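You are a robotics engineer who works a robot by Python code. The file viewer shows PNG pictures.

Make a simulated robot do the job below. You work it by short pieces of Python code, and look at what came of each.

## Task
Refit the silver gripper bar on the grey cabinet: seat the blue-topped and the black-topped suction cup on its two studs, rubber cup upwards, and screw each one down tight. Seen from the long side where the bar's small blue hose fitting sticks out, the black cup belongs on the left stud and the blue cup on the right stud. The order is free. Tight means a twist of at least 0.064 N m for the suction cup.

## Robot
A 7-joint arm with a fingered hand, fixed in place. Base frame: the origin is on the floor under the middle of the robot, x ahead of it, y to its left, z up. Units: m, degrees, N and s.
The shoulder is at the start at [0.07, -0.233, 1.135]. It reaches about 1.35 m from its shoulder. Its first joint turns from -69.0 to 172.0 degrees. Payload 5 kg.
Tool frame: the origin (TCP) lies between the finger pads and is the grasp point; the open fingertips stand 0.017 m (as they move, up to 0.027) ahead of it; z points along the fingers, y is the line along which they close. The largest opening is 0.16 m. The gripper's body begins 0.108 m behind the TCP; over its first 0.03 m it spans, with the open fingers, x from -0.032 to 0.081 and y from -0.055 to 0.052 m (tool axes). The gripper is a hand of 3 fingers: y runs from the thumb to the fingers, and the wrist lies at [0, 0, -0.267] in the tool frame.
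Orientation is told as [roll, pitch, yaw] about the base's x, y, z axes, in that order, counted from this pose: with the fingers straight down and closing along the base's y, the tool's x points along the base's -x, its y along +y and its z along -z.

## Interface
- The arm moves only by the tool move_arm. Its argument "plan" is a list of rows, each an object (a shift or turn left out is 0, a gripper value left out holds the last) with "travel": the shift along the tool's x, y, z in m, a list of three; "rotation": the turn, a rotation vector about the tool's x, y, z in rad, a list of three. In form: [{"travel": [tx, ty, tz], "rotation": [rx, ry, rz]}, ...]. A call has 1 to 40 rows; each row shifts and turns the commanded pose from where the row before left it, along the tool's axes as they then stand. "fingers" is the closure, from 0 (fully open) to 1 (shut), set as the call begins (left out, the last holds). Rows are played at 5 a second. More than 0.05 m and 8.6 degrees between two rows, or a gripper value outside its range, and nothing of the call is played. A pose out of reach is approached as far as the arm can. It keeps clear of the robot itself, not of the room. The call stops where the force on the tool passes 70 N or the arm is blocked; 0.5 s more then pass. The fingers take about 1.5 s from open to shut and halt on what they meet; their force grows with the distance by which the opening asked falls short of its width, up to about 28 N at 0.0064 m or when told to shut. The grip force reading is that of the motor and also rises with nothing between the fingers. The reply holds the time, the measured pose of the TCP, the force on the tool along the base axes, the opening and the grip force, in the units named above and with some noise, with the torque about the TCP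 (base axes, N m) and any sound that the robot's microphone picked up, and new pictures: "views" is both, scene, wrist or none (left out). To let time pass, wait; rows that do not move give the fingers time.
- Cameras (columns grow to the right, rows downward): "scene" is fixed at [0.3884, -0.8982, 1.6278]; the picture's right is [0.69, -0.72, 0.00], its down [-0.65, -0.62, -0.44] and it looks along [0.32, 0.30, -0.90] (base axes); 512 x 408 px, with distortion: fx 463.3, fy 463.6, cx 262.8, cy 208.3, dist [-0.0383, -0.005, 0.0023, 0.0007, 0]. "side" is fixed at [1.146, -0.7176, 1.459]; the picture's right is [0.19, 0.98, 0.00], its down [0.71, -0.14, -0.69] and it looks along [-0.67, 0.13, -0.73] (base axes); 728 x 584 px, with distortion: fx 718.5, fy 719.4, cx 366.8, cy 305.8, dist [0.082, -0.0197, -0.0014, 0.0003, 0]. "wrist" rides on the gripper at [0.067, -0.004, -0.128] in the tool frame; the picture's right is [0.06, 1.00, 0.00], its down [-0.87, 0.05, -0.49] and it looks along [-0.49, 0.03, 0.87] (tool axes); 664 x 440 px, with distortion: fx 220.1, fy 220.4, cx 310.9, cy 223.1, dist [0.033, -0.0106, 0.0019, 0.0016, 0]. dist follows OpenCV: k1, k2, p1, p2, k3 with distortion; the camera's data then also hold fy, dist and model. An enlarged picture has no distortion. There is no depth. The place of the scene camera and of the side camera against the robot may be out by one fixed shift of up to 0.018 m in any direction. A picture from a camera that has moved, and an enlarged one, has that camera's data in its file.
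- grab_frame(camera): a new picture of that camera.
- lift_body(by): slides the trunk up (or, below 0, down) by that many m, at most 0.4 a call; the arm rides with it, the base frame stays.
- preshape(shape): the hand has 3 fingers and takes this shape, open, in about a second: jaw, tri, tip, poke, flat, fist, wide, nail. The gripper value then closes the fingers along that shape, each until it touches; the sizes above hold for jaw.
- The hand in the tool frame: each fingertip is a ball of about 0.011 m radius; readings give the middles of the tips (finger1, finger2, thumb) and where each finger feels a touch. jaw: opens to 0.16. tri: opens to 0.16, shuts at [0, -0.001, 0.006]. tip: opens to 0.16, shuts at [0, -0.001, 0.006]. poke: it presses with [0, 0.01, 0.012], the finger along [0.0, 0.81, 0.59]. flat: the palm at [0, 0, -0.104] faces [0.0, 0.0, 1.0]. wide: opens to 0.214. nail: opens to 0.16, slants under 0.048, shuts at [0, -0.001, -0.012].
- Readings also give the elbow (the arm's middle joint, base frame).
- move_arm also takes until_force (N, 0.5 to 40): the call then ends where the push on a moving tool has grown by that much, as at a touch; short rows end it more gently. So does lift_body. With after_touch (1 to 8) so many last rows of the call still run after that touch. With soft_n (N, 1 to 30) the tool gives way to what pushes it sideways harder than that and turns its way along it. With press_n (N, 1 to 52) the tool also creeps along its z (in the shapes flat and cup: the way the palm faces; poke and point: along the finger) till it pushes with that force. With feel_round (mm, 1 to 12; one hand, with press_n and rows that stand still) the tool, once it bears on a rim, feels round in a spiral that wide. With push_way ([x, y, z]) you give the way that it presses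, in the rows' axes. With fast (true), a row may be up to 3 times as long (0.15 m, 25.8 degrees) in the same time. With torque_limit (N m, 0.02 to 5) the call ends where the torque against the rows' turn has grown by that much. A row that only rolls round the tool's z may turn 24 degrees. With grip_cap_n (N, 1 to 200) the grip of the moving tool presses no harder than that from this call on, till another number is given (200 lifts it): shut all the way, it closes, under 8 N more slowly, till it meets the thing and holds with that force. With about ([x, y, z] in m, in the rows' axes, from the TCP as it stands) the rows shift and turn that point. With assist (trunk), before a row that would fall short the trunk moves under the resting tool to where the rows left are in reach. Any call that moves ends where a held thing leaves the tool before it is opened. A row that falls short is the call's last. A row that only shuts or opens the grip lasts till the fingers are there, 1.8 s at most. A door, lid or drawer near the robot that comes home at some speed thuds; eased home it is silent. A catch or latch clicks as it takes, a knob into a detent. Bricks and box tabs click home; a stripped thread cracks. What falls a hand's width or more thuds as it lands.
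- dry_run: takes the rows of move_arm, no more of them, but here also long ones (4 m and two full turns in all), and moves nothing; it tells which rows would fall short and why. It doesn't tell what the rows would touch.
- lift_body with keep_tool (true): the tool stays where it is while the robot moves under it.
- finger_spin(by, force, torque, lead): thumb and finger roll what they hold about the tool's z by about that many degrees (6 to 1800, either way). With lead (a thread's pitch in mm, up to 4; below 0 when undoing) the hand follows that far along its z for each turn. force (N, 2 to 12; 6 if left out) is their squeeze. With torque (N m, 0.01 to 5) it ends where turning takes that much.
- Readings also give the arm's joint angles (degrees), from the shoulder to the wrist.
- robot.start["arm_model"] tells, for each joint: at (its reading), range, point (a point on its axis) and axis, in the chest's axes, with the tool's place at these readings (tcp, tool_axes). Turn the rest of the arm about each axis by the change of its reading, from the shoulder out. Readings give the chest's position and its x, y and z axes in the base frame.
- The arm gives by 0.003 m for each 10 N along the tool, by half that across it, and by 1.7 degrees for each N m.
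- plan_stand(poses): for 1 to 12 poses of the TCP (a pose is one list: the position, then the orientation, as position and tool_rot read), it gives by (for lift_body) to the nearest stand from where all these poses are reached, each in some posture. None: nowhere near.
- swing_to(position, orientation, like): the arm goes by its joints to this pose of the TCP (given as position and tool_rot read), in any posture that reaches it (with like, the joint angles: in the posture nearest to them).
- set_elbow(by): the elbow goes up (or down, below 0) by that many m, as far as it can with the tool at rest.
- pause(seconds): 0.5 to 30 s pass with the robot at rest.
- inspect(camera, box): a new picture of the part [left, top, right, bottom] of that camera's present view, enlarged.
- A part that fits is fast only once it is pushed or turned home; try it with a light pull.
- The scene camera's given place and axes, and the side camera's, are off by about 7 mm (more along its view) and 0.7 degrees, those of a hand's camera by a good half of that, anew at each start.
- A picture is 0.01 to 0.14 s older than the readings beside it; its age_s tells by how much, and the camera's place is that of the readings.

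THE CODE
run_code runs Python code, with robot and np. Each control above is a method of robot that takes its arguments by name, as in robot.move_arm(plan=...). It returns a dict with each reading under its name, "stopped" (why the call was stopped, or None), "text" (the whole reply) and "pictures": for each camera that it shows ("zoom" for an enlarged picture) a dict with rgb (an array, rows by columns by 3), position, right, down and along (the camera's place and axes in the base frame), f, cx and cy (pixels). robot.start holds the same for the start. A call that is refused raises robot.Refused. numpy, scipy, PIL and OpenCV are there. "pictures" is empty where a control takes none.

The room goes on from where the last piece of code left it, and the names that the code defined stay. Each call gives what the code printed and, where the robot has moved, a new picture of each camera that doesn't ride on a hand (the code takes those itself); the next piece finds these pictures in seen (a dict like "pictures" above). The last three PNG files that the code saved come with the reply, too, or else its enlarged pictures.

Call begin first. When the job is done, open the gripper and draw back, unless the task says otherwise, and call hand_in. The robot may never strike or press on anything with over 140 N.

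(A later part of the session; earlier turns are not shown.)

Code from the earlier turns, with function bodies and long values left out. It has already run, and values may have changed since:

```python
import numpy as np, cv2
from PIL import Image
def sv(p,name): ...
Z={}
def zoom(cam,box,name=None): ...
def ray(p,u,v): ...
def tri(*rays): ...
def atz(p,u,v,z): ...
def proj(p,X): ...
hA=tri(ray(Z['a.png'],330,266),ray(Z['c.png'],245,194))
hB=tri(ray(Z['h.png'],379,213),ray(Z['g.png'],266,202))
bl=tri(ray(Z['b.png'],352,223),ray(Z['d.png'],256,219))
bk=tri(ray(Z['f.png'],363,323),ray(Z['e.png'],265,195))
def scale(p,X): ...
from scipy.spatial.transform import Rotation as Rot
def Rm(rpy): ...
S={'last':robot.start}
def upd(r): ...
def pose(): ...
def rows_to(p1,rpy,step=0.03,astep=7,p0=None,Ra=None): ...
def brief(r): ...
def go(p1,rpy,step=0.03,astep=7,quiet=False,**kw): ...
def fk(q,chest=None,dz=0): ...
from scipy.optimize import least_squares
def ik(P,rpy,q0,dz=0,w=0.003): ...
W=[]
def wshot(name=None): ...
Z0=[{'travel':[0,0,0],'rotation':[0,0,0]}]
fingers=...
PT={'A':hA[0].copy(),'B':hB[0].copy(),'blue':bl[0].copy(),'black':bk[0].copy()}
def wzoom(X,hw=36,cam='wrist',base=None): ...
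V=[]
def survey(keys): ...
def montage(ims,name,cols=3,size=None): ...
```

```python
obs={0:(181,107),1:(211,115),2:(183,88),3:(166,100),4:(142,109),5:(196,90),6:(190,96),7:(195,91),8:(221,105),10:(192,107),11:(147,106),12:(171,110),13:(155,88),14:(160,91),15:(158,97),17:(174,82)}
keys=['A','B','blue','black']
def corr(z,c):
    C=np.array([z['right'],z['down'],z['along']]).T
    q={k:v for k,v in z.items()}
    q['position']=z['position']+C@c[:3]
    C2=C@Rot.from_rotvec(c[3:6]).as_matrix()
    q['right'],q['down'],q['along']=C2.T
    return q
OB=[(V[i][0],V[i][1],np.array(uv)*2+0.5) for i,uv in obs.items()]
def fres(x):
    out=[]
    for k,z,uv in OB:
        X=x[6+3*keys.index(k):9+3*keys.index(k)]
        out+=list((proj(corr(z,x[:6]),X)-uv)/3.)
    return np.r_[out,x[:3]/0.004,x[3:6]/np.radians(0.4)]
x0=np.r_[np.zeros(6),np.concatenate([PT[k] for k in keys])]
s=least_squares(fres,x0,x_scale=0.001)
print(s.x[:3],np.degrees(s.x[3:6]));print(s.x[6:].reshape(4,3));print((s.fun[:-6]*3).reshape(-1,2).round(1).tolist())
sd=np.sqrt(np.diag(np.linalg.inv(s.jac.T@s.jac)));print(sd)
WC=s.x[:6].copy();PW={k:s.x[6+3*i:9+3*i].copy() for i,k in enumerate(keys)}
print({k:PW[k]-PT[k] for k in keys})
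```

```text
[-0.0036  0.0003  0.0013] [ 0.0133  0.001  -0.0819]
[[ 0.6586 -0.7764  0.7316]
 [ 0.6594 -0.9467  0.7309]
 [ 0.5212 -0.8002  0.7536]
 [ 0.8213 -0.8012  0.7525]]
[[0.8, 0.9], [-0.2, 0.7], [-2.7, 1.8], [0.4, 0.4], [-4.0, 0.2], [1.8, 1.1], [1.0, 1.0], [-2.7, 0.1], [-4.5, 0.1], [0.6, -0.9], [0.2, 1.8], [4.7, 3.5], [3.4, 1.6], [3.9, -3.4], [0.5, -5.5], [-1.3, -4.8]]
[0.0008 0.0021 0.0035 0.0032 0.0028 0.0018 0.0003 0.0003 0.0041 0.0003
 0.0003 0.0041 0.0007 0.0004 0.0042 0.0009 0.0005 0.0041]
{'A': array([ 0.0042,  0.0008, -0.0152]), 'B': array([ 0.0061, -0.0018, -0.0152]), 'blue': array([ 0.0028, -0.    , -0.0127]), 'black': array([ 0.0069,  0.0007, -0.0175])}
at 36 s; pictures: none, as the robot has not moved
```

```python
go([0.75,-0.88,0.82],[0,0,0],fingers=0.7)
go([0.75,-0.88,0.745],[0,0,0],step=0.015)
r=upd(robot.move_arm(plan=[{'travel':[0,0,0.0012]}]*30,until_force=1.5));print(r['text'])
r=upd(robot.pause(seconds=0.6));print(r['text'])
r=upd(robot.move_arm(plan=[{'travel':[0,0,-0.01]}]*2));brief(r)
```

```text
{'stopped': None, 'time_s': 38.3, 'position': [0.752, -0.8787, 0.8192], 'tool_rot': [0.0, 0.3, 0.1], 'wrist_force': [0.2, 0.3, 1.4], 'moment': [-0.01, 0.01, -0.04], 'gripper_width': 0.0475, 'grasp_force': 0.1, 'joint angles': [90.4, 62.0, -113.0, 50.2, -72.3, 14.1, -9.6], 'elbow': [0.3659, -0.7162, 1.3014]}
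{'stopped': None, 'time_s': 39.9, 'position': [0.7471, -0.8817, 0.7454], 'tool_rot': [-0.1, 0.0, 0.1], 'wrist_force': [-0.1, -0.1, -0.1], 'moment': [0.0, 0.0, 0.02], 'gripper_width': 0.0475, 'grasp_force': 0.0, 'joint angles': [83.7, 59.8, -114.1, 46.7, -65.2, 16.8, -8.6], 'elbow': [0.3779, -0.7051, 1.2711]}
time_s: 45.4
position: [0.7475, -0.8814, 0.7186]
tool_rot: [-0.1, 0.0, 0.1]
wrist_force: [-0.5, 0.1, 1.0]
moment: [0.02, 0.03, -0.01]
gripper_width: 0.0477
grasp_force: 0.0
shape: tip
fingertips: [[0.0147, 0.0344, 0.0054], [-0.0147, 0.0339, 0.0061], [-0.0003, -0.0365, 0.0048]]
touch: [[0.0149, 0.0338, 0.0191], [-0.0149, 0.0342, 0.0193], -]
joint angles: [80.9, 58.5, -113.6, 44.6, -63.3, 17.7, -8.7]
elbow: [0.3871, -0.6949, 1.2537]
joints allow a turn about the tool's z of: [200.0, -180.0]
trunk travel left (down, up): [-0.708, 0.232]
chest position: [0.0051, -0.0085, 1.318]
chest axes: [[1.0, 0.0, -0.0041], [0.0, 1.0, 0.0066], [0.0041, -0.0066, 1.0]]
stopped in row 25: the force on the tool changed by as much as was asked; the commanded pose now lies on the row's line, as far along as the tool got
time_s: 46.0
position: [0.7476, -0.8813, 0.7186]
tool_rot: [-0.1, 0.0, 0.1]
wrist_force: [-0.8, -0.1, 0.3]
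mean force: [-0.33, -0.14, 0.72]
moment: [0.06, -0.02, 0.03]
gripper_width: 0.0477
grasp_force: 0.0
shape: tip
fingertips: [[0.0147, 0.0344, 0.0054], [-0.0147, 0.0339, 0.0061], [-0.0003, -0.0365, 0.0048]]
touch: [[0.0154, 0.034, 0.0192], [-0.0154, 0.0343, 0.0191], -]
joint angles: [80.9, 58.5, -113.6, 44.6, -63.3, 17.7, -8.6]
elbow: [0.3871, -0.6949, 1.2537]
trunk travel left (down, up): [-0.708, 0.232]
chest position: [0.0051, -0.0085, 1.318]
chest axes: [[1.0, 0.0, -0.0041], [0.0, 1.0, 0.0066], [0.0041, -0.0066, 1.0]]
{'stopped': None, 'time_s': 46.9, 'position': [0.7473, -0.8826, 0.7393], 'tool_rot': [-0.1, 0.0, 0.1], 'wrist_force': [0.4, -0.5, 0.5], 'moment': [-0.01, -0.03, -0.01], 'gripper_width': 0.0478, 'grasp_force': 0.0, 'joint angles': [82.2, 59.2, -113.7, 45.7, -64.1, 17.2, -8.7], 'elbow': [0.381, -0.6982, 1.2668]}
at 47 s; pictures: scene, side
```

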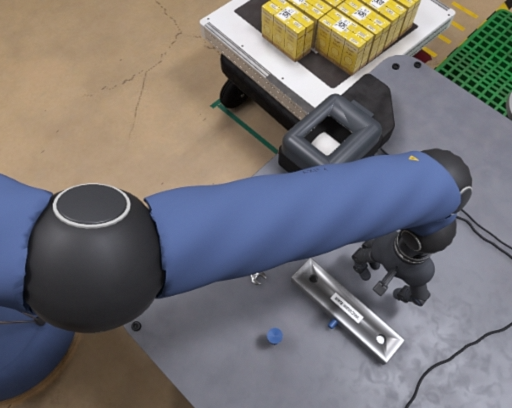

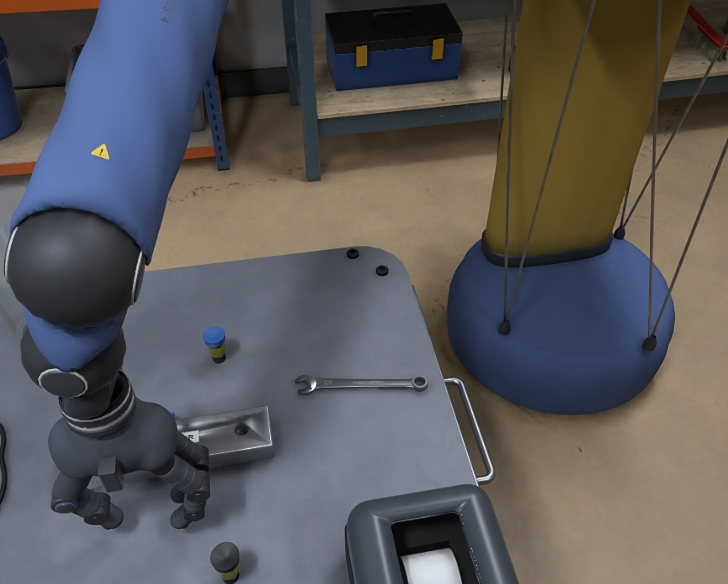

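```python
ZT=0.6995
def fres2(x):
    return np.r_[fres(x),(x[14]-ZT-0.0472)/0.0007,(x[17]-ZT-0.0472)/0.0007]
s=least_squares(fres2,s.x,x_scale=0.001)
print(s.x[:3],np.degrees(s.x[3:6]));print(s.x[6:].reshape(4,3));print((s.fun[:32]*3).reshape(-1,2).round(1).tolist())
WC=s.x[:6].copy();PW={k:s.x[6+3*i:9+3*i].copy() for i,k in enumerate(keys)}
def circ(img,z,C,r,col=(255,0,0),ax=None):
    t=np.linspace(0,2*np.pi,48,endpoint=False)
    for a in t:
        u,v=proj(z,np.array(C)+r*np.array([np.cos(a),np.sin(a),0]));cv2.circle(img,(int(round(u)),int(round(v))),1,col,-1)
prof=[(0,0.0085),(0.0125,0.0105),(0.0215,0.0118),(0.031,0.0118),(0.037,0.0133),(0.0472,0.0145)]
ims=[]
go([0.80,-0.801,0.79],[0,0,0],step=0.015) if False else None
for i in [2,5,17,4]:
    k,z=V[i];zc=corr(z,WC);img=z['rgb'].copy()
    for (h,rr),col in zip(prof,[(255,0,0),(0,255,0),(255,0,255),(0,255,255),(255,255,255),(255,128,0)]): circ(img,zc,[PW[k][0],PW[k][1],ZT+h],rr,col)
    ims.append(img)
montage(ims,'m.png',cols=2)
```

```text
[-0.0036 -0.0028  0.0064] [-0.0116  0.0068 -0.0854]
[[ 0.6586 -0.7764  0.7256]
 [ 0.6593 -0.9467  0.7248]
 [ 0.5208 -0.8002  0.7469]
 [ 0.8212 -0.8012  0.7467]]
[[1.0, 0.9], [0.0, 0.7], [-2.9, 1.9], [0.7, 0.7], [-4.2, -0.5], [1.8, 1.3], [0.9, 1.3], [-2.7, -0.0], [-4.2, -0.8], [0.2, -0.4], [-0.0, 1.9], [4.6, 3.6], [3.2, 1.7], [3.9, -3.5], [0.6, -5.2], [-1.1, -4.6]]
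at 47 s; pictures: m.png
```

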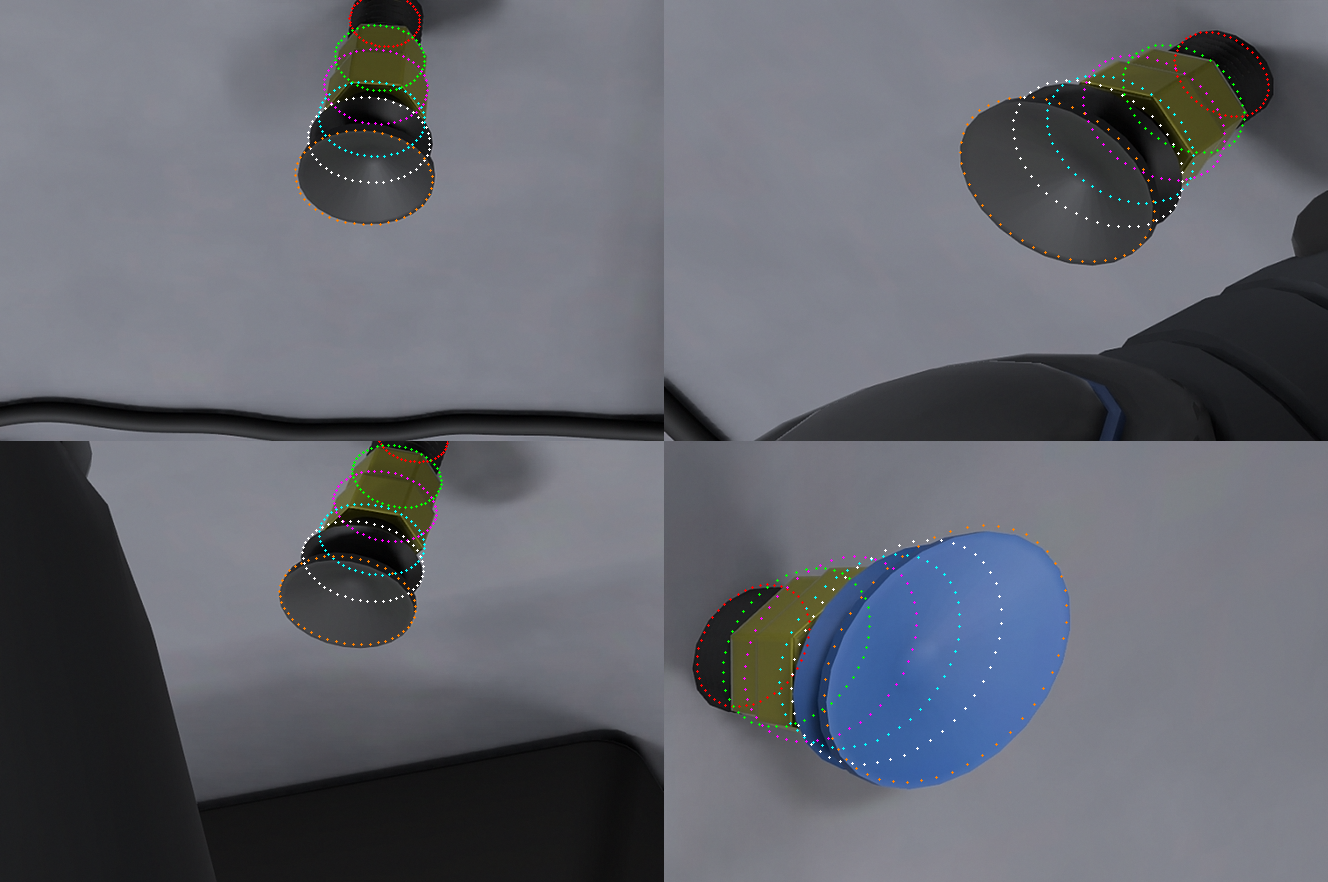

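```python
def ang(p,a,b,z):
    d=atz(p,*b,z)-atz(p,*a,z);return np.degrees(np.arctan2(d[1],d[0])),np.linalg.norm(d)
print('black',ang(Z['f.png'],(335,483),(441,466),.752),ang(Z['f.png'],(364,545),(457,529),.734))
print('blue',ang(Z['b.png'],(333,355),(415,346),.752),ang(Z['b.png'],(355,434),(428,424),.734))
def settle(p1,rpy,tol=0.0005,n=3,**kw):
    for i in range(n):
        p,R=pose()
        e=np.linalg.norm(np.array(p1)-p);ea=np.degrees(np.linalg.norm(Rot.from_matrix(R.T@Rm(rpy)).as_rotvec()))
        if e<tol and ea<0.25: break
        r=upd(robot.move_arm(plan=rows_to(p1,rpy,0.004,2)+Z0,**kw))
        if r['stopped']: print(r['stopped']);break
    brief(S['last'])
go([0.7475,-0.882,0.80],[0,0,0],step=0.02)
go([0.8212,-0.8012,0.80],[0,0,0],step=0.02)
settle([0.8212,-0.8012,0.80],[0,0,0])
z=wzoom(PW['black'],55);sv(z,'w.png')
print(atz(corr(z,WC),332,220,0.7467))
```

```text
black (np.float64(88.71635081172192), np.float64(0.011500818992726628)) (np.float64(89.33828267252042), np.float64(0.010287783507701143))
blue (np.float64(87.50934909721114), np.float64(0.011402170631714104)) (np.float64(89.46737722656451), np.float64(0.010309167664457058))
{'stopped': None, 'time_s': 48.1, 'position': [0.748, -0.8809, 0.7982], 'tool_rot': [-0.1, 0.0, 0.1], 'wrist_force': [0.6, 0.2, 0.3], 'moment': [0.02, 0.0, 0.01], 'gripper_width': 0.0478, 'grasp_force': 0.1, 'joint angles': [87.8, 61.6, -114.1, 49.6, -68.6, 15.2, -8.8], 'elbow': [0.3648, -0.7109, 1.3034]}
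{'stopped': None, 'time_s': 49.9, 'position': [0.8201, -0.8011, 0.8011], 'tool_rot': [0.1, -0.1, -0.2], 'wrist_force': [0.9, -0.6, 0.2], 'moment': [-0.02, -0.02, 0.0], 'gripper_width': 0.0478, 'grasp_force': 0.0, 'joint angles': [87.5, 54.5, -112.9, 48.0, -69.6, 15.0, -3.2], 'elbow': [0.4232, -0.669, 1.2989]}
{'stopped': None, 'time_s': 52.1, 'position': [0.8193, -0.8017, 0.7988], 'tool_rot': [-0.1, 0.3, -0.2], 'wrist_force': [-0.5, 0.0, 0.0], 'moment': [-0.02, 0.0, 0.04], 'gripper_width': 0.0478, 'grasp_force': 0.1, 'joint angles': [87.3, 54.2, -113.1, 47.3, -69.8, 15.1, -3.5], 'elbow': [0.4242, -0.6678, 1.2945]}
[ 0.8195 -0.8055  0.7467]
at 52 s; pictures: scene, side, w.png
```

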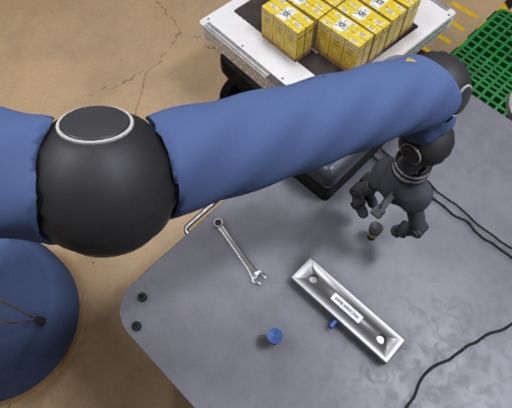

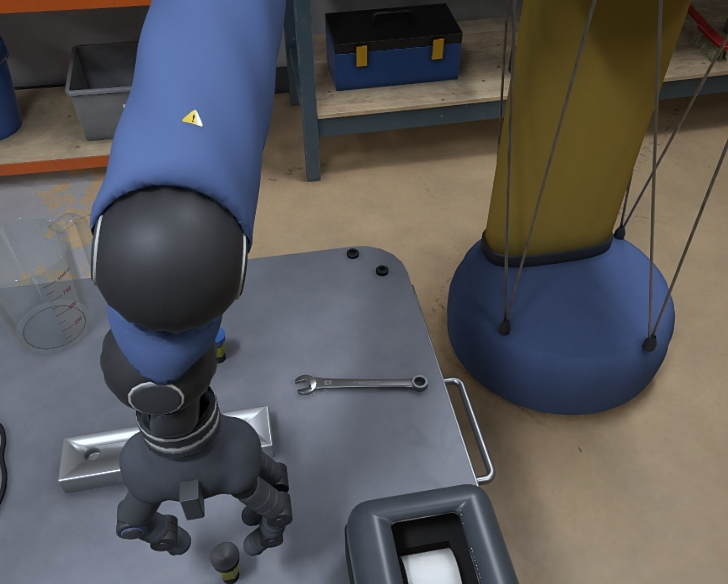

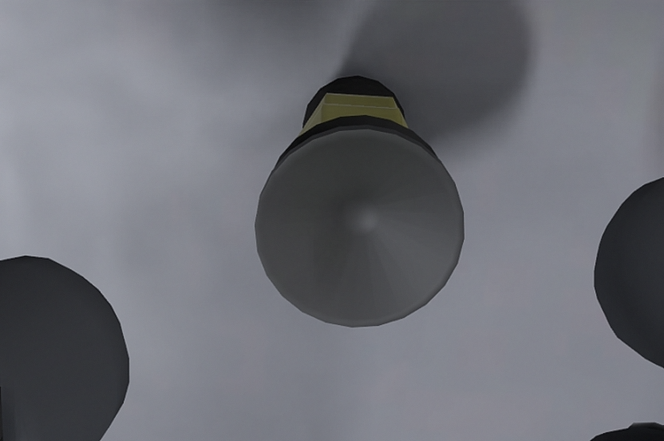

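```python
print(atz(corr(z,WC),360,227,0.7467))
def settle(p1,rpy,tol=0.0006,n=4,gain=0.7,verbose=True,**kw):
    for i in range(n):
        p,R=pose()
        d=np.array(p1)-p;rv=Rot.from_matrix(R.T@Rm(rpy)).as_rotvec()
        if verbose: print('  err mm',(d*1000).round(1),np.degrees(rv).round(2))
        if np.linalg.norm(d)<tol and np.degrees(np.linalg.norm(rv))<0.3: break
        r=upd(robot.move_arm(plan=[{'travel':(R.T@d*gain).tolist(),'rotation':(rv*gain).tolist()}]+Z0*2,**kw))
        if r['stopped']: print(r['stopped']);break
    brief(S['last'])
yaw=29
def tcp_for(axis_xy,z,yaw,off=(0,0.002)):
    R=Rm([0,0,yaw]);return np.array([axis_xy[0],axis_xy[1],z])-R@np.array([off[0],off[1],0])
Pk=PW['black'][:2]
go(tcp_for(Pk,0.775,yaw),[0,0,yaw],step=0.01)
settle(tcp_for(Pk,0.775,yaw),[0,0,yaw],n=6)
z=wzoom(PW['black'],55);sv(z,'w.png')
print(proj(corr(z,WC),PW['black']))
```

```text
[ 0.8203 -0.8016  0.7467]
{'stopped': None, 'time_s': 53.5, 'position': [0.8228, -0.8037, 0.7759], 'tool_rot': [-0.2, -0.2, 28.9], 'wrist_force': [-0.2, 0.7, -0.2], 'moment': [-0.01, -0.02, 0.01], 'gripper_width': 0.0478, 'grasp_force': 0.1, 'joint angles': [87.4, 53.1, -118.5, 47.0, -65.0, 18.7, -30.2], 'elbow': [0.43, -0.6645, 1.2943]}
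  err mm [-0.6  0.7 -0.9] [-0.2  0.2 -0.1]
  err mm [-0.5  0.6 -0.8] [-0.2  0.3 -0.2]
  err mm [-0.7 -0.4  0.1] [-0.1 -0.2  0.3]
  err mm [ 1.  -0.7  0. ] [ 0.1 -0.1 -0. ]
  err mm [-1.1  1.1 -0.1] [ 0.1 -0.1 -0. ]
  err mm [ 0.  -0.8 -0.2] [ 0.1 -0.1 -0. ]
{'stopped': None, 'time_s': 58.3, 'position': [0.8214, -0.8016, 0.7746], 'tool_rot': [-0.1, -0.3, 29.1], 'wrist_force': [0.5, -0.6, -0.2], 'moment': [-0.03, -0.01, -0.02], 'gripper_width': 0.0478, 'grasp_force': 0.1, 'joint angles': [87.3, 53.1, -118.4, 47.1, -64.9, 18.7, -30.3], 'elbow': [0.4361, -0.6607, 1.2942]}
[367.7969 238.0423]
at 58 s; pictures: scene, side, w.png
```

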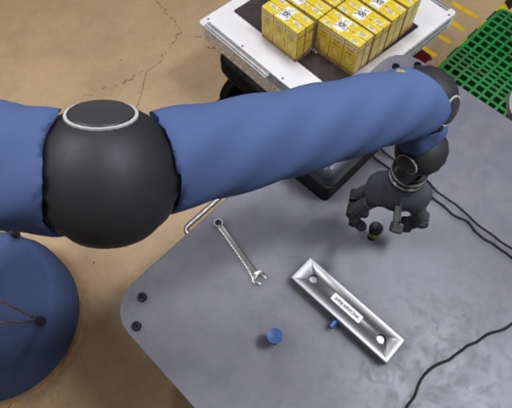

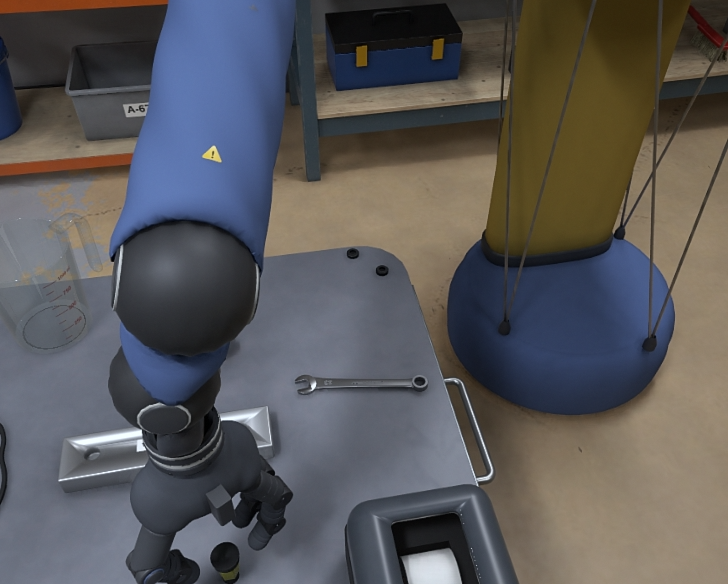

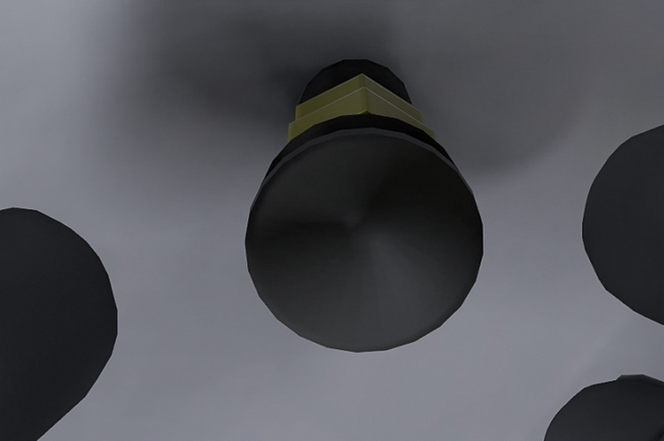

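```python
Pk=np.array([0.8208,-0.8015])
r=go(tcp_for(Pk,0.7330,yaw),[0,0,yaw],step=0.005,until_force=4)
settle(tcp_for(Pk,0.7330,yaw),[0,0,yaw],n=3,tol=0.0009)
r=fingers(0.8);print(r['fingertips'],r.get('touch'))
def cupview(X,name='m.png',hw=60):
    a=wzoom(X,hw);b=wzoom(X+np.array([0,0,0.013]),45,cam='side')
    if b is None: b=zoom('side',[170,488,290,584])
    montage([a['rgb'],b['rgb']],name,cols=2);return a,b
a,b=cupview(np.r_[Pk,0.735])
```

```text
{'stopped': None, 'time_s': 60.5, 'position': [0.8222, -0.8049, 0.7342], 'tool_rot': [-0.1, 0.3, 29.1], 'wrist_force': [-0.6, 0.0, -0.1], 'moment': [0.03, 0.03, 0.03], 'gripper_width': 0.0478, 'grasp_force': 0.1, 'joint angles': [83.3, 51.0, -118.2, 43.0, -62.6, 20.0, -30.9], 'elbow': [0.443, -0.6473, 1.2682]}
  err mm [-0.4  1.7 -1.2] [-0.1 -0.3  0.1]
  err mm [-0.2  1.9 -1.4] [-0.1 -0.3  0.1]
  err mm [-0.1 -0.7 -1.1] [-0.1  0.2 -0.4]
{'stopped': None, 'time_s': 62.6, 'position': [0.8221, -0.8044, 0.732], 'tool_rot': [0.1, -0.1, 29.1], 'wrist_force': [0.2, -0.4, -0.3], 'moment': [0.04, 0.01, 0.0], 'gripper_width': 0.0478, 'grasp_force': 0.0, 'joint angles': [83.0, 51.1, -117.8, 43.1, -62.3, 20.2, -30.9], 'elbow': [0.4414, -0.6515, 1.2648]}
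[[0.0148, 0.0257, 0.0057], [-0.015, 0.0261, 0.0065], [-0.0003, -0.0268, 0.0051]] None
at 64 s; pictures: scene, side, m.png
```

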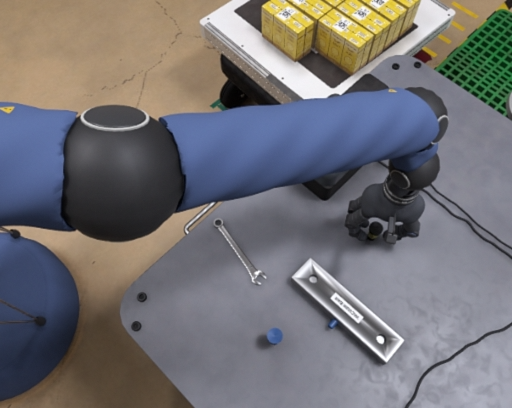

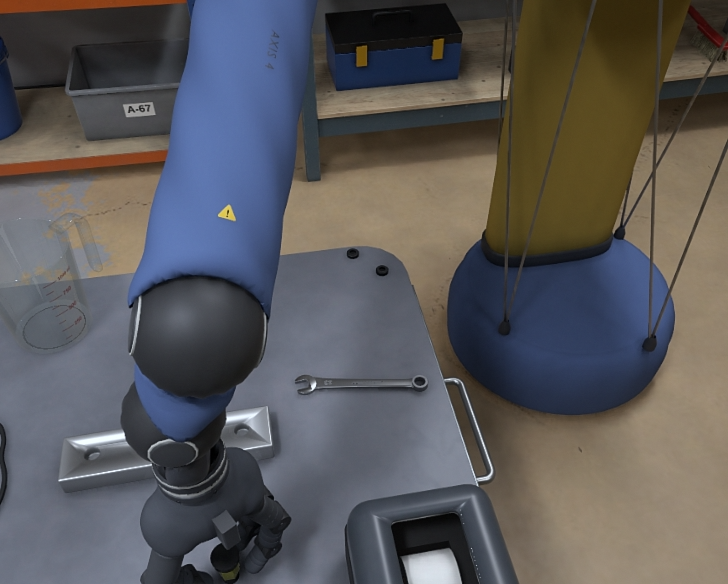

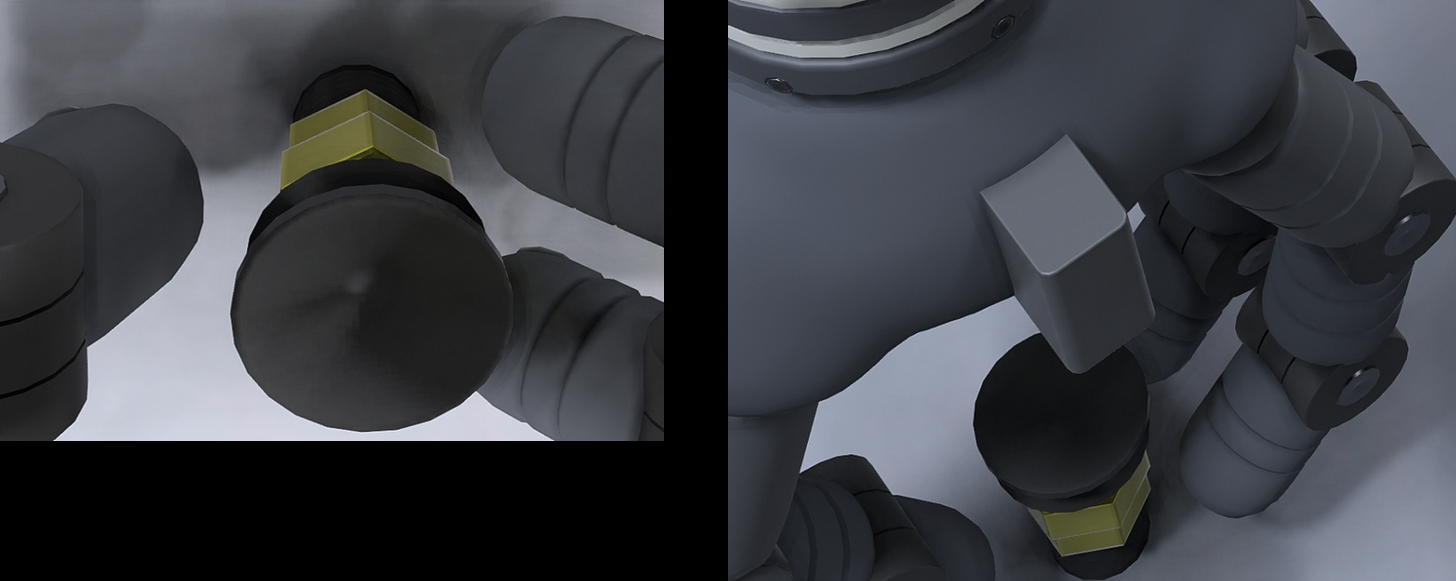

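```python
def in_tool(X,ps=None):
    p,R=ps if ps is not None else pose();return R.T@(X-p)
print(in_tool(atz(corr(a,WC),372,315,0.7467)))
r=fingers(1.0,n=10,grip_cap_n=5);print(r['text'])
a,b=cupview(np.r_[Pk,0.735])
```

```text
[-0.0019  0.0033 -0.0146]
time_s: 67.2
position: [0.822, -0.8045, 0.732]
tool_rot: [0.1, -0.1, 29.1]
wrist_force: [-0.6, 0.4, -0.4]
mean force: [0.01, 0.0, 0.25]
moment: [-0.03, 0.02, 0.04]
gripper_width: 0.0116
grasp_force: 4.7
shape: tip
fingertips: [[0.0154, 0.0172, 0.0063], [-0.0144, 0.0169, 0.0062], [0.0003, -0.0162, 0.0049]]
touch: [[0.0104, 0.0106, 0.0057], [-0.0096, 0.0106, 0.0058], [0.0, -0.0062, 0.0056]]
joint angles: [83.0, 51.2, -117.8, 43.1, -62.2, 20.2, -30.9]
elbow: [0.4414, -0.6515, 1.2648]
joints allow a turn about the tool's z of: [230.0, -150.0]
trunk travel left (down, up): [-0.719, 0.221]
chest position: [0.0065, -0.0088, 1.329]
chest axes: [[1.0, 0.0, -0.0047], [0.0, 1.0, 0.0062], [0.0047, -0.0062, 1.0]]
at 67 s; pictures: scene, side, m.png
```

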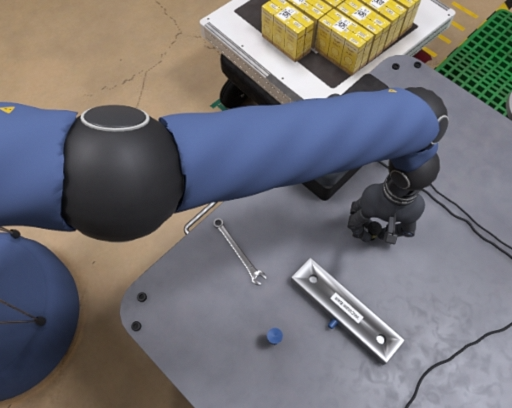

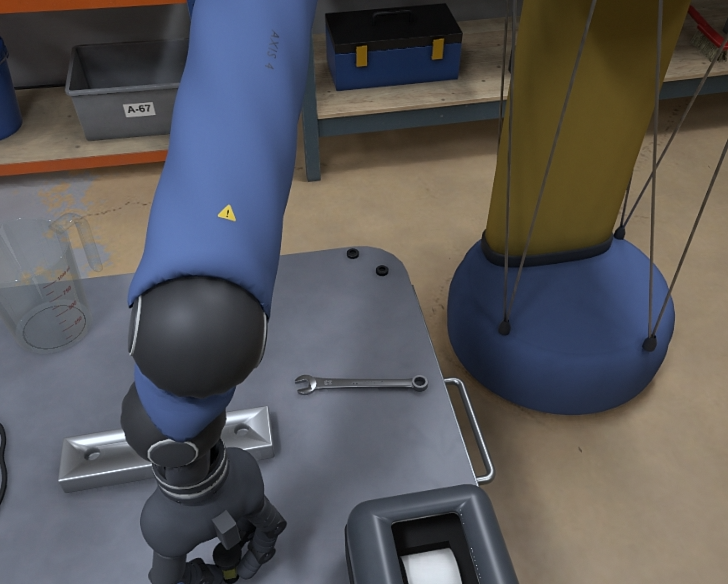

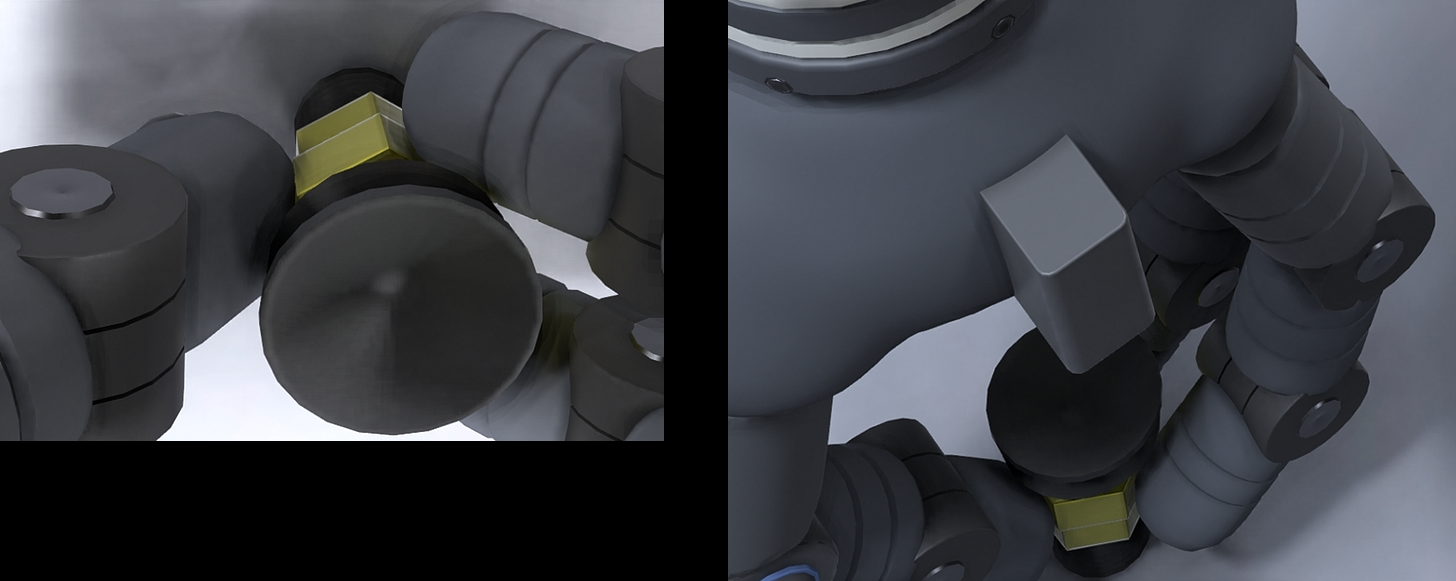

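```python
r=fingers(0.88,n=5);print(r['gripper_width'],r.get('touch'))
r=fingers(0.83,n=5);print(r['gripper_width'],r.get('touch'))
a,b=cupview(np.r_[Pk,0.735])
```

```text
0.0202 None
0.0278 None
at 70 s; pictures: scene, side, m.png
```

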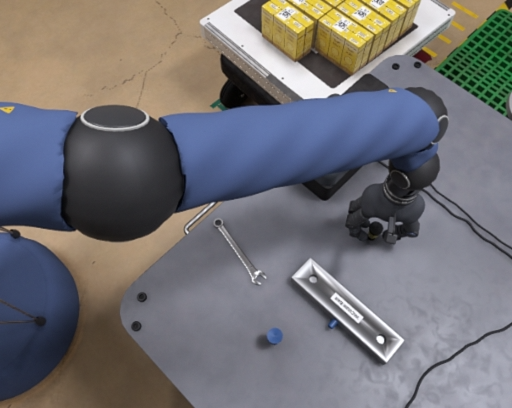

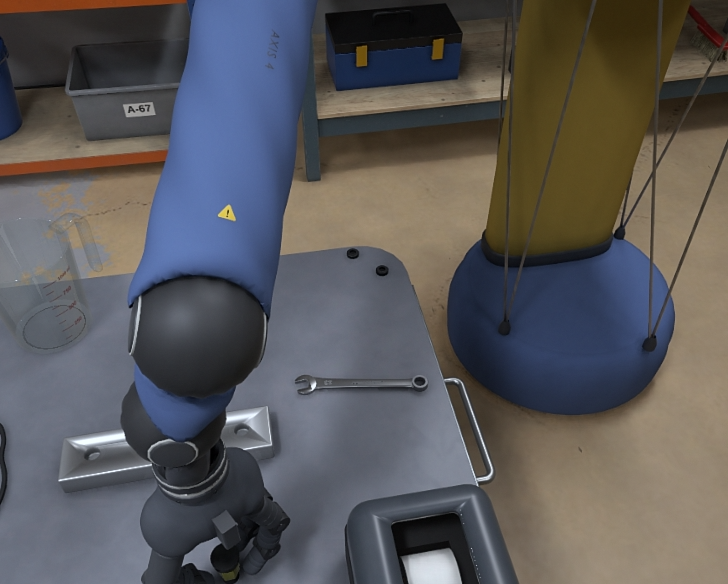

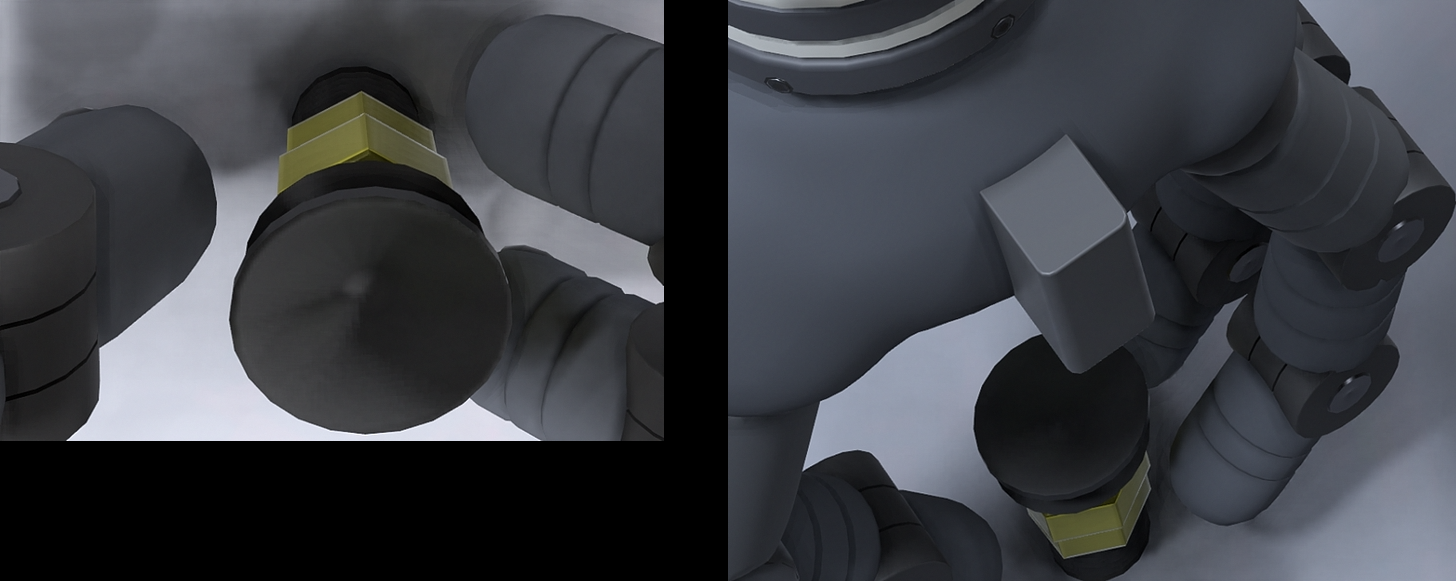

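```python
p,R=pose()
tgt=p+R@np.array([0,-0.0019,0]);tgt[2]=0.7328
settle(tgt,[0,0,yaw],tol=0.0005,n=10,gain=0.6)
BOX=[262,150,382,230]
def wbox(box=BOX):
    z=robot.inspect(camera='wrist',box=box)['pictures']['zoom'];z['pose']=pose();return z
print(proj(robot.grab_frame(camera='wrist')['pictures']['wrist'],np.r_[Pk,0.735]))
a0,b0=cupview(np.r_[Pk,0.735])
```

```text
err mm [ 0.9 -1.7  0.7] [0.1 0.1 0.1]
  err mm [ 0.9 -1.8  0.7] [0.1 0.1 0.1]
  err mm [-0.1  0.7  1.5] [0.1 0.1 0.1]
  err mm [ 0.1 -2.5  0.8] [0.1 0.1 0.1]
  err mm [ 1.9 -1.4 -2. ] [ 0.1 -0.2 -0.3]
  err mm [-1.4  1.4  0. ] [-0.2 -0.2  0. ]
  err mm [ 0.  -1.4  0.4] [0.  0.3 0.1]
  err mm [1.5 0.5 0.2] [ 0.1 -0.2 -0. ]
  err mm [-0.2 -0.4 -0.4] [ 0.1 -0.2 -0. ]
  err mm [-1.2 -0.6  1.2] [-0.2  0.3  0.1]
{'stopped': None, 'time_s': 78.3, 'position': [0.8237, -0.8066, 0.7334], 'tool_rot': [0.2, 0.0, 29.1], 'wrist_force': [0.1, 1.0, -0.5], 'moment': [0.01, 0.03, 0.01], 'gripper_width': 0.0278, 'grasp_force': 0.0, 'joint angles': [82.8, 50.4, -118.0, 41.5, -62.7, 20.9, -31.6], 'elbow': [0.4463, -0.6459, 1.2663]}
[320.4236 217.1964]
at 78 s; pictures: scene, side, m.png
```

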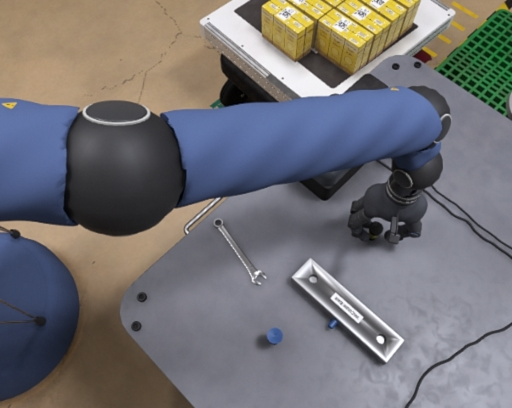

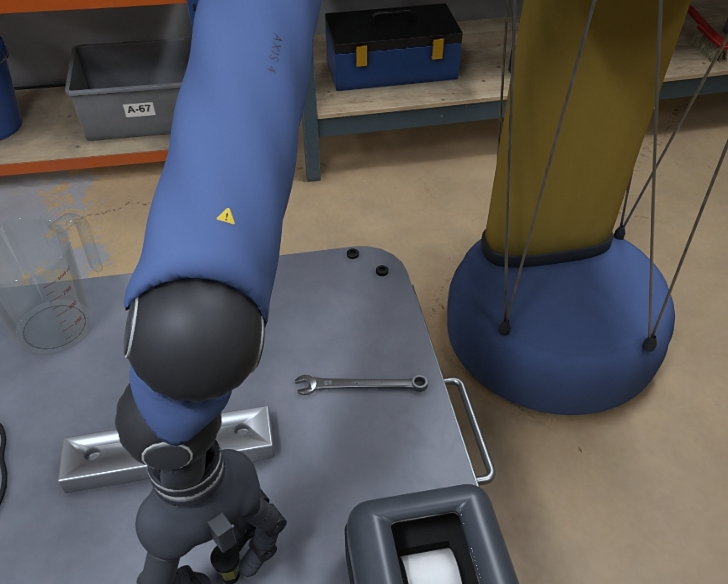

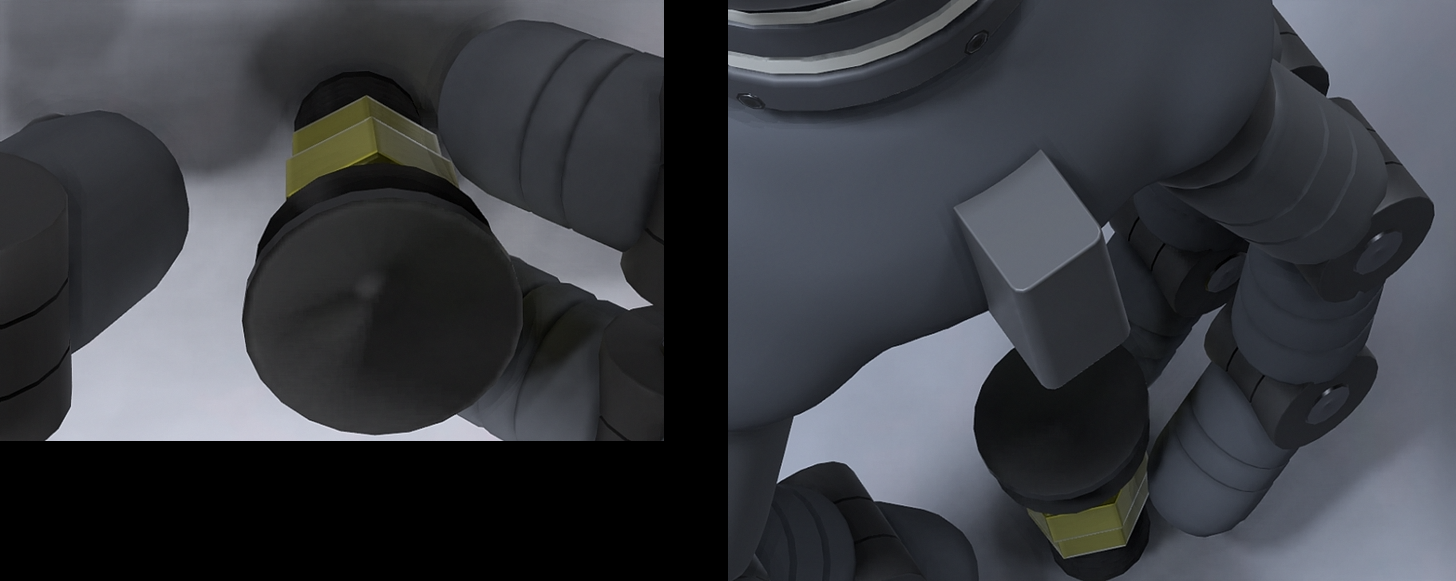

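```python
r=fingers(1.0,n=10,grip_cap_n=5);print(r['gripper_width'],r['fingertips'],r.get('touch'))
a,b=cupview(np.r_[Pk,0.735])
print(a['cx'],a0['cx'],a['cy'],a0['cy'])
```

```text
0.0108 [[0.0155, 0.0153, 0.0074], [-0.0154, 0.0161, 0.0058], [-0.0009, -0.017, 0.0053]] [[0.0101, 0.009, 0.0049], [-0.0078, 0.0104, 0.0063], [0.0005, -0.0069, 0.0038]]
282.2 282.2 257.0 257.0
at 81 s; pictures: scene, side, m.png
```

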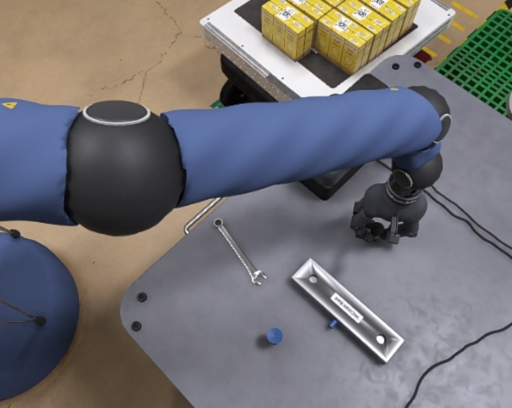

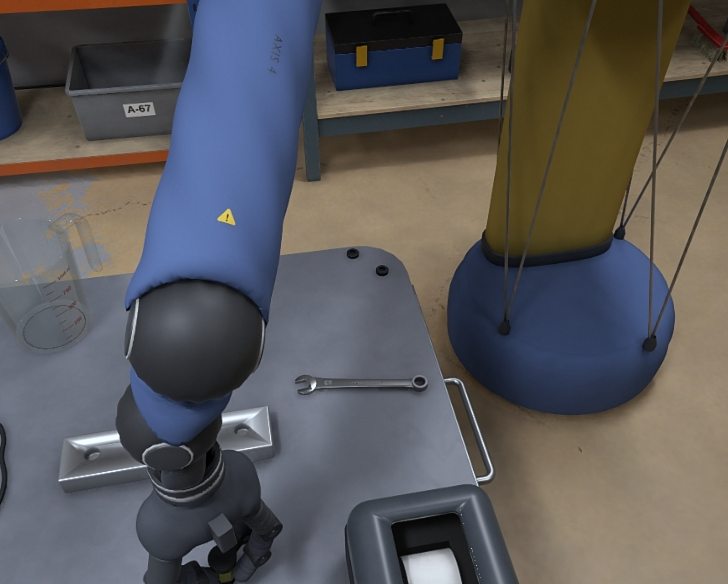

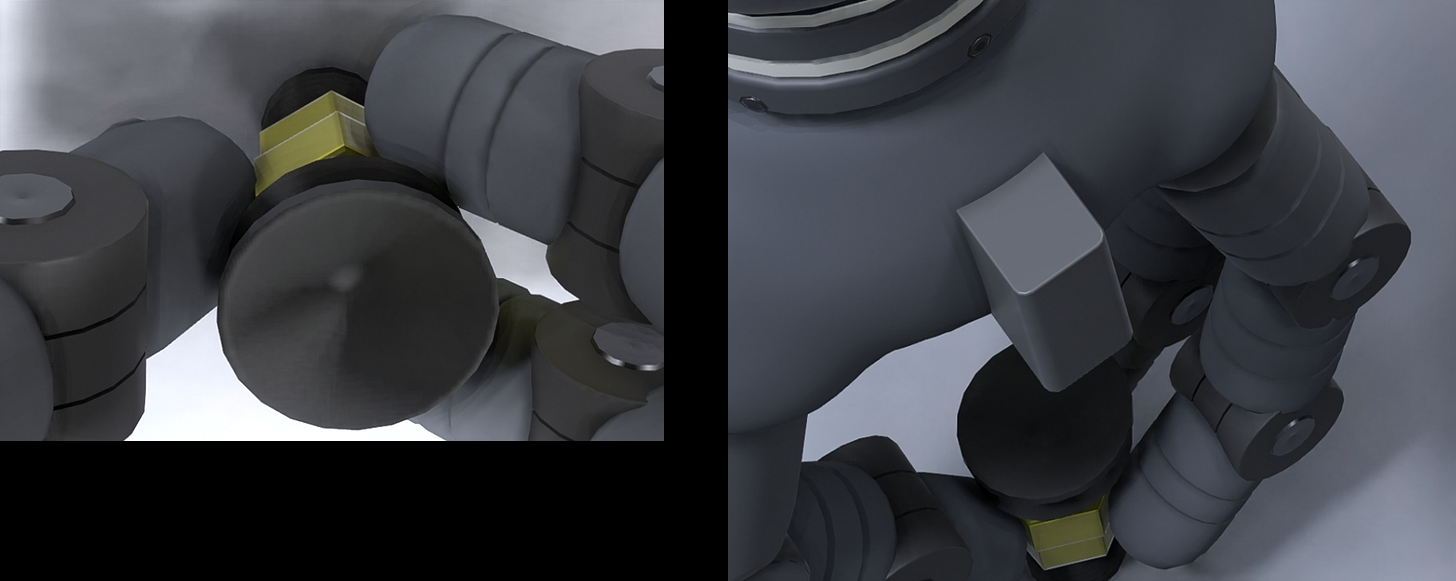

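```python
r=fingers(1.0,n=4,grip_cap_n=12);print(r['gripper_width'],r['grasp_force'],r['fingertips'],r.get('touch'))
p,R=pose()
go(p+[0,0,0.06],[0,0,yaw],step=0.008)
go([0.6586,-0.7814,0.793],[0,0,0],step=0.02)
r=S['last'];print(r['gripper_width'],r['grasp_force'],r['fingertips'],r.get('touch'))
SIDE_SHIFT=np.array([-0.0045,0,0.0215])
def held(name='m.png',dz=-0.003):
    upd(robot.pause(seconds=0.5))
    p,R=pose();X=p+R@np.array([0,0.004,0.008])
    a=wbox();b=wzoom(X+SIDE_SHIFT+[0,0,dz],55,cam='side')
    montage([a['rgb'],b['rgb']],name,cols=2);return a,b
BOX=[262,165,382,245]
def wbox(box=None):
    z=robot.inspect(camera='wrist',box=box or BOX)['pictures']['zoom'];z['pose']=pose();return z
a1,b1=held()
```

```text
0.0101 11.9 [[0.0151, 0.0149, 0.0058], [-0.015, 0.0151, 0.0061], [0.0005, -0.0163, 0.0034]] [[0.0106, 0.0086, 0.0047], [-0.0081, 0.011, 0.006], [-0.0003, -0.007, 0.0042]]
{'stopped': None, 'time_s': 84.1, 'position': [0.8228, -0.8064, 0.7938], 'tool_rot': [0.2, 0.0, 29.1], 'wrist_force': [-0.5, -0.6, -0.3], 'moment': [0.0, 0.0, 0.02], 'gripper_width': 0.0101, 'grasp_force': 11.7, 'joint angles': [89.5, 53.1, -120.2, 47.0, -66.1, 19.8, -30.7], 'elbow': [0.4341, -0.6617, 1.3052]}
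{'stopped': None, 'time_s': 86.5, 'position': [0.6586, -0.7804, 0.7917], 'tool_rot': [-0.2, -0.2, -0.1], 'wrist_force': [-0.4, 0.3, -0.5], 'moment': [0.01, -0.01, 0.02], 'gripper_width': 0.01, 'grasp_force': 12.6, 'joint angles': [87.6, 74.1, -110.3, 79.7, -67.3, 2.6, 6.4], 'elbow': [0.2589, -0.7678, 1.317]}
0.01 12.6 [[0.0151, 0.0149, 0.0058], [-0.015, 0.0151, 0.0061], [0.0005, -0.0163, 0.0034]] [[0.01, 0.0081, 0.0055], [-0.008, 0.0106, 0.0058], [-0.0017, -0.0068, 0.004]]
at 87 s; pictures: scene, side, m.png
```

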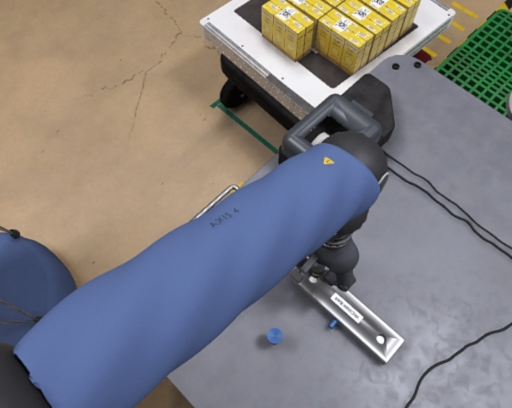

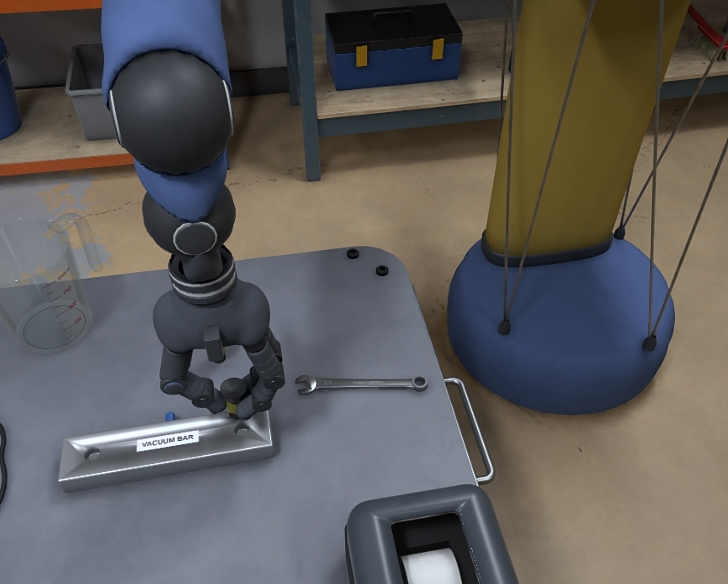

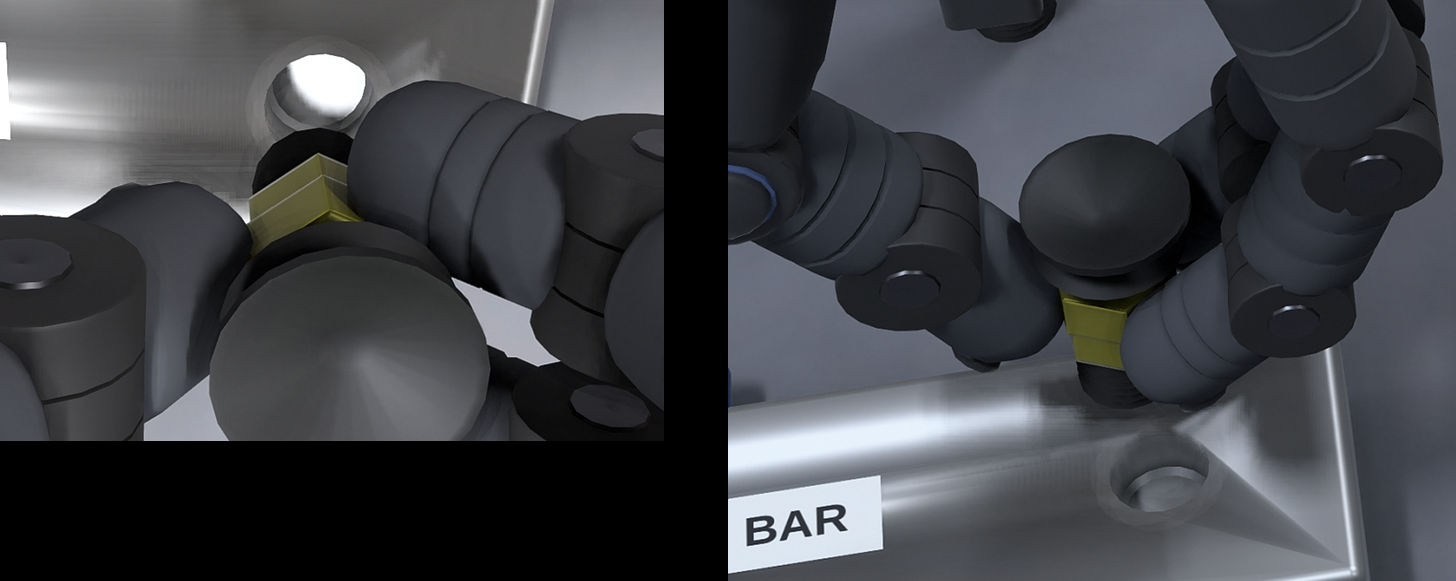

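```python
BOX=[255,178,385,264]
def bright(im,g=0.6): return (255*(im/255.)**g).astype(np.uint8)
a1=wbox()
p,R=pose();X=p+R@np.array([0,0.004,0.008])
b1=wzoom(X+SIDE_SHIFT+[0,0,-0.003],40,cam='side')
Image.fromarray(cv2.resize(bright(a1['rgb']),None,fx=2,fy=2,interpolation=cv2.INTER_CUBIC)).save('a1.png')
Image.fromarray(bright(b1['rgb'])).save('b1.png')
Image.fromarray(cv2.resize(bright(a0['rgb']),None,fx=2,fy=2,interpolation=cv2.INTER_CUBIC)).save('a0.png')
```

```text
at 87 s; pictures: a1.png, b1.png, a0.png
```

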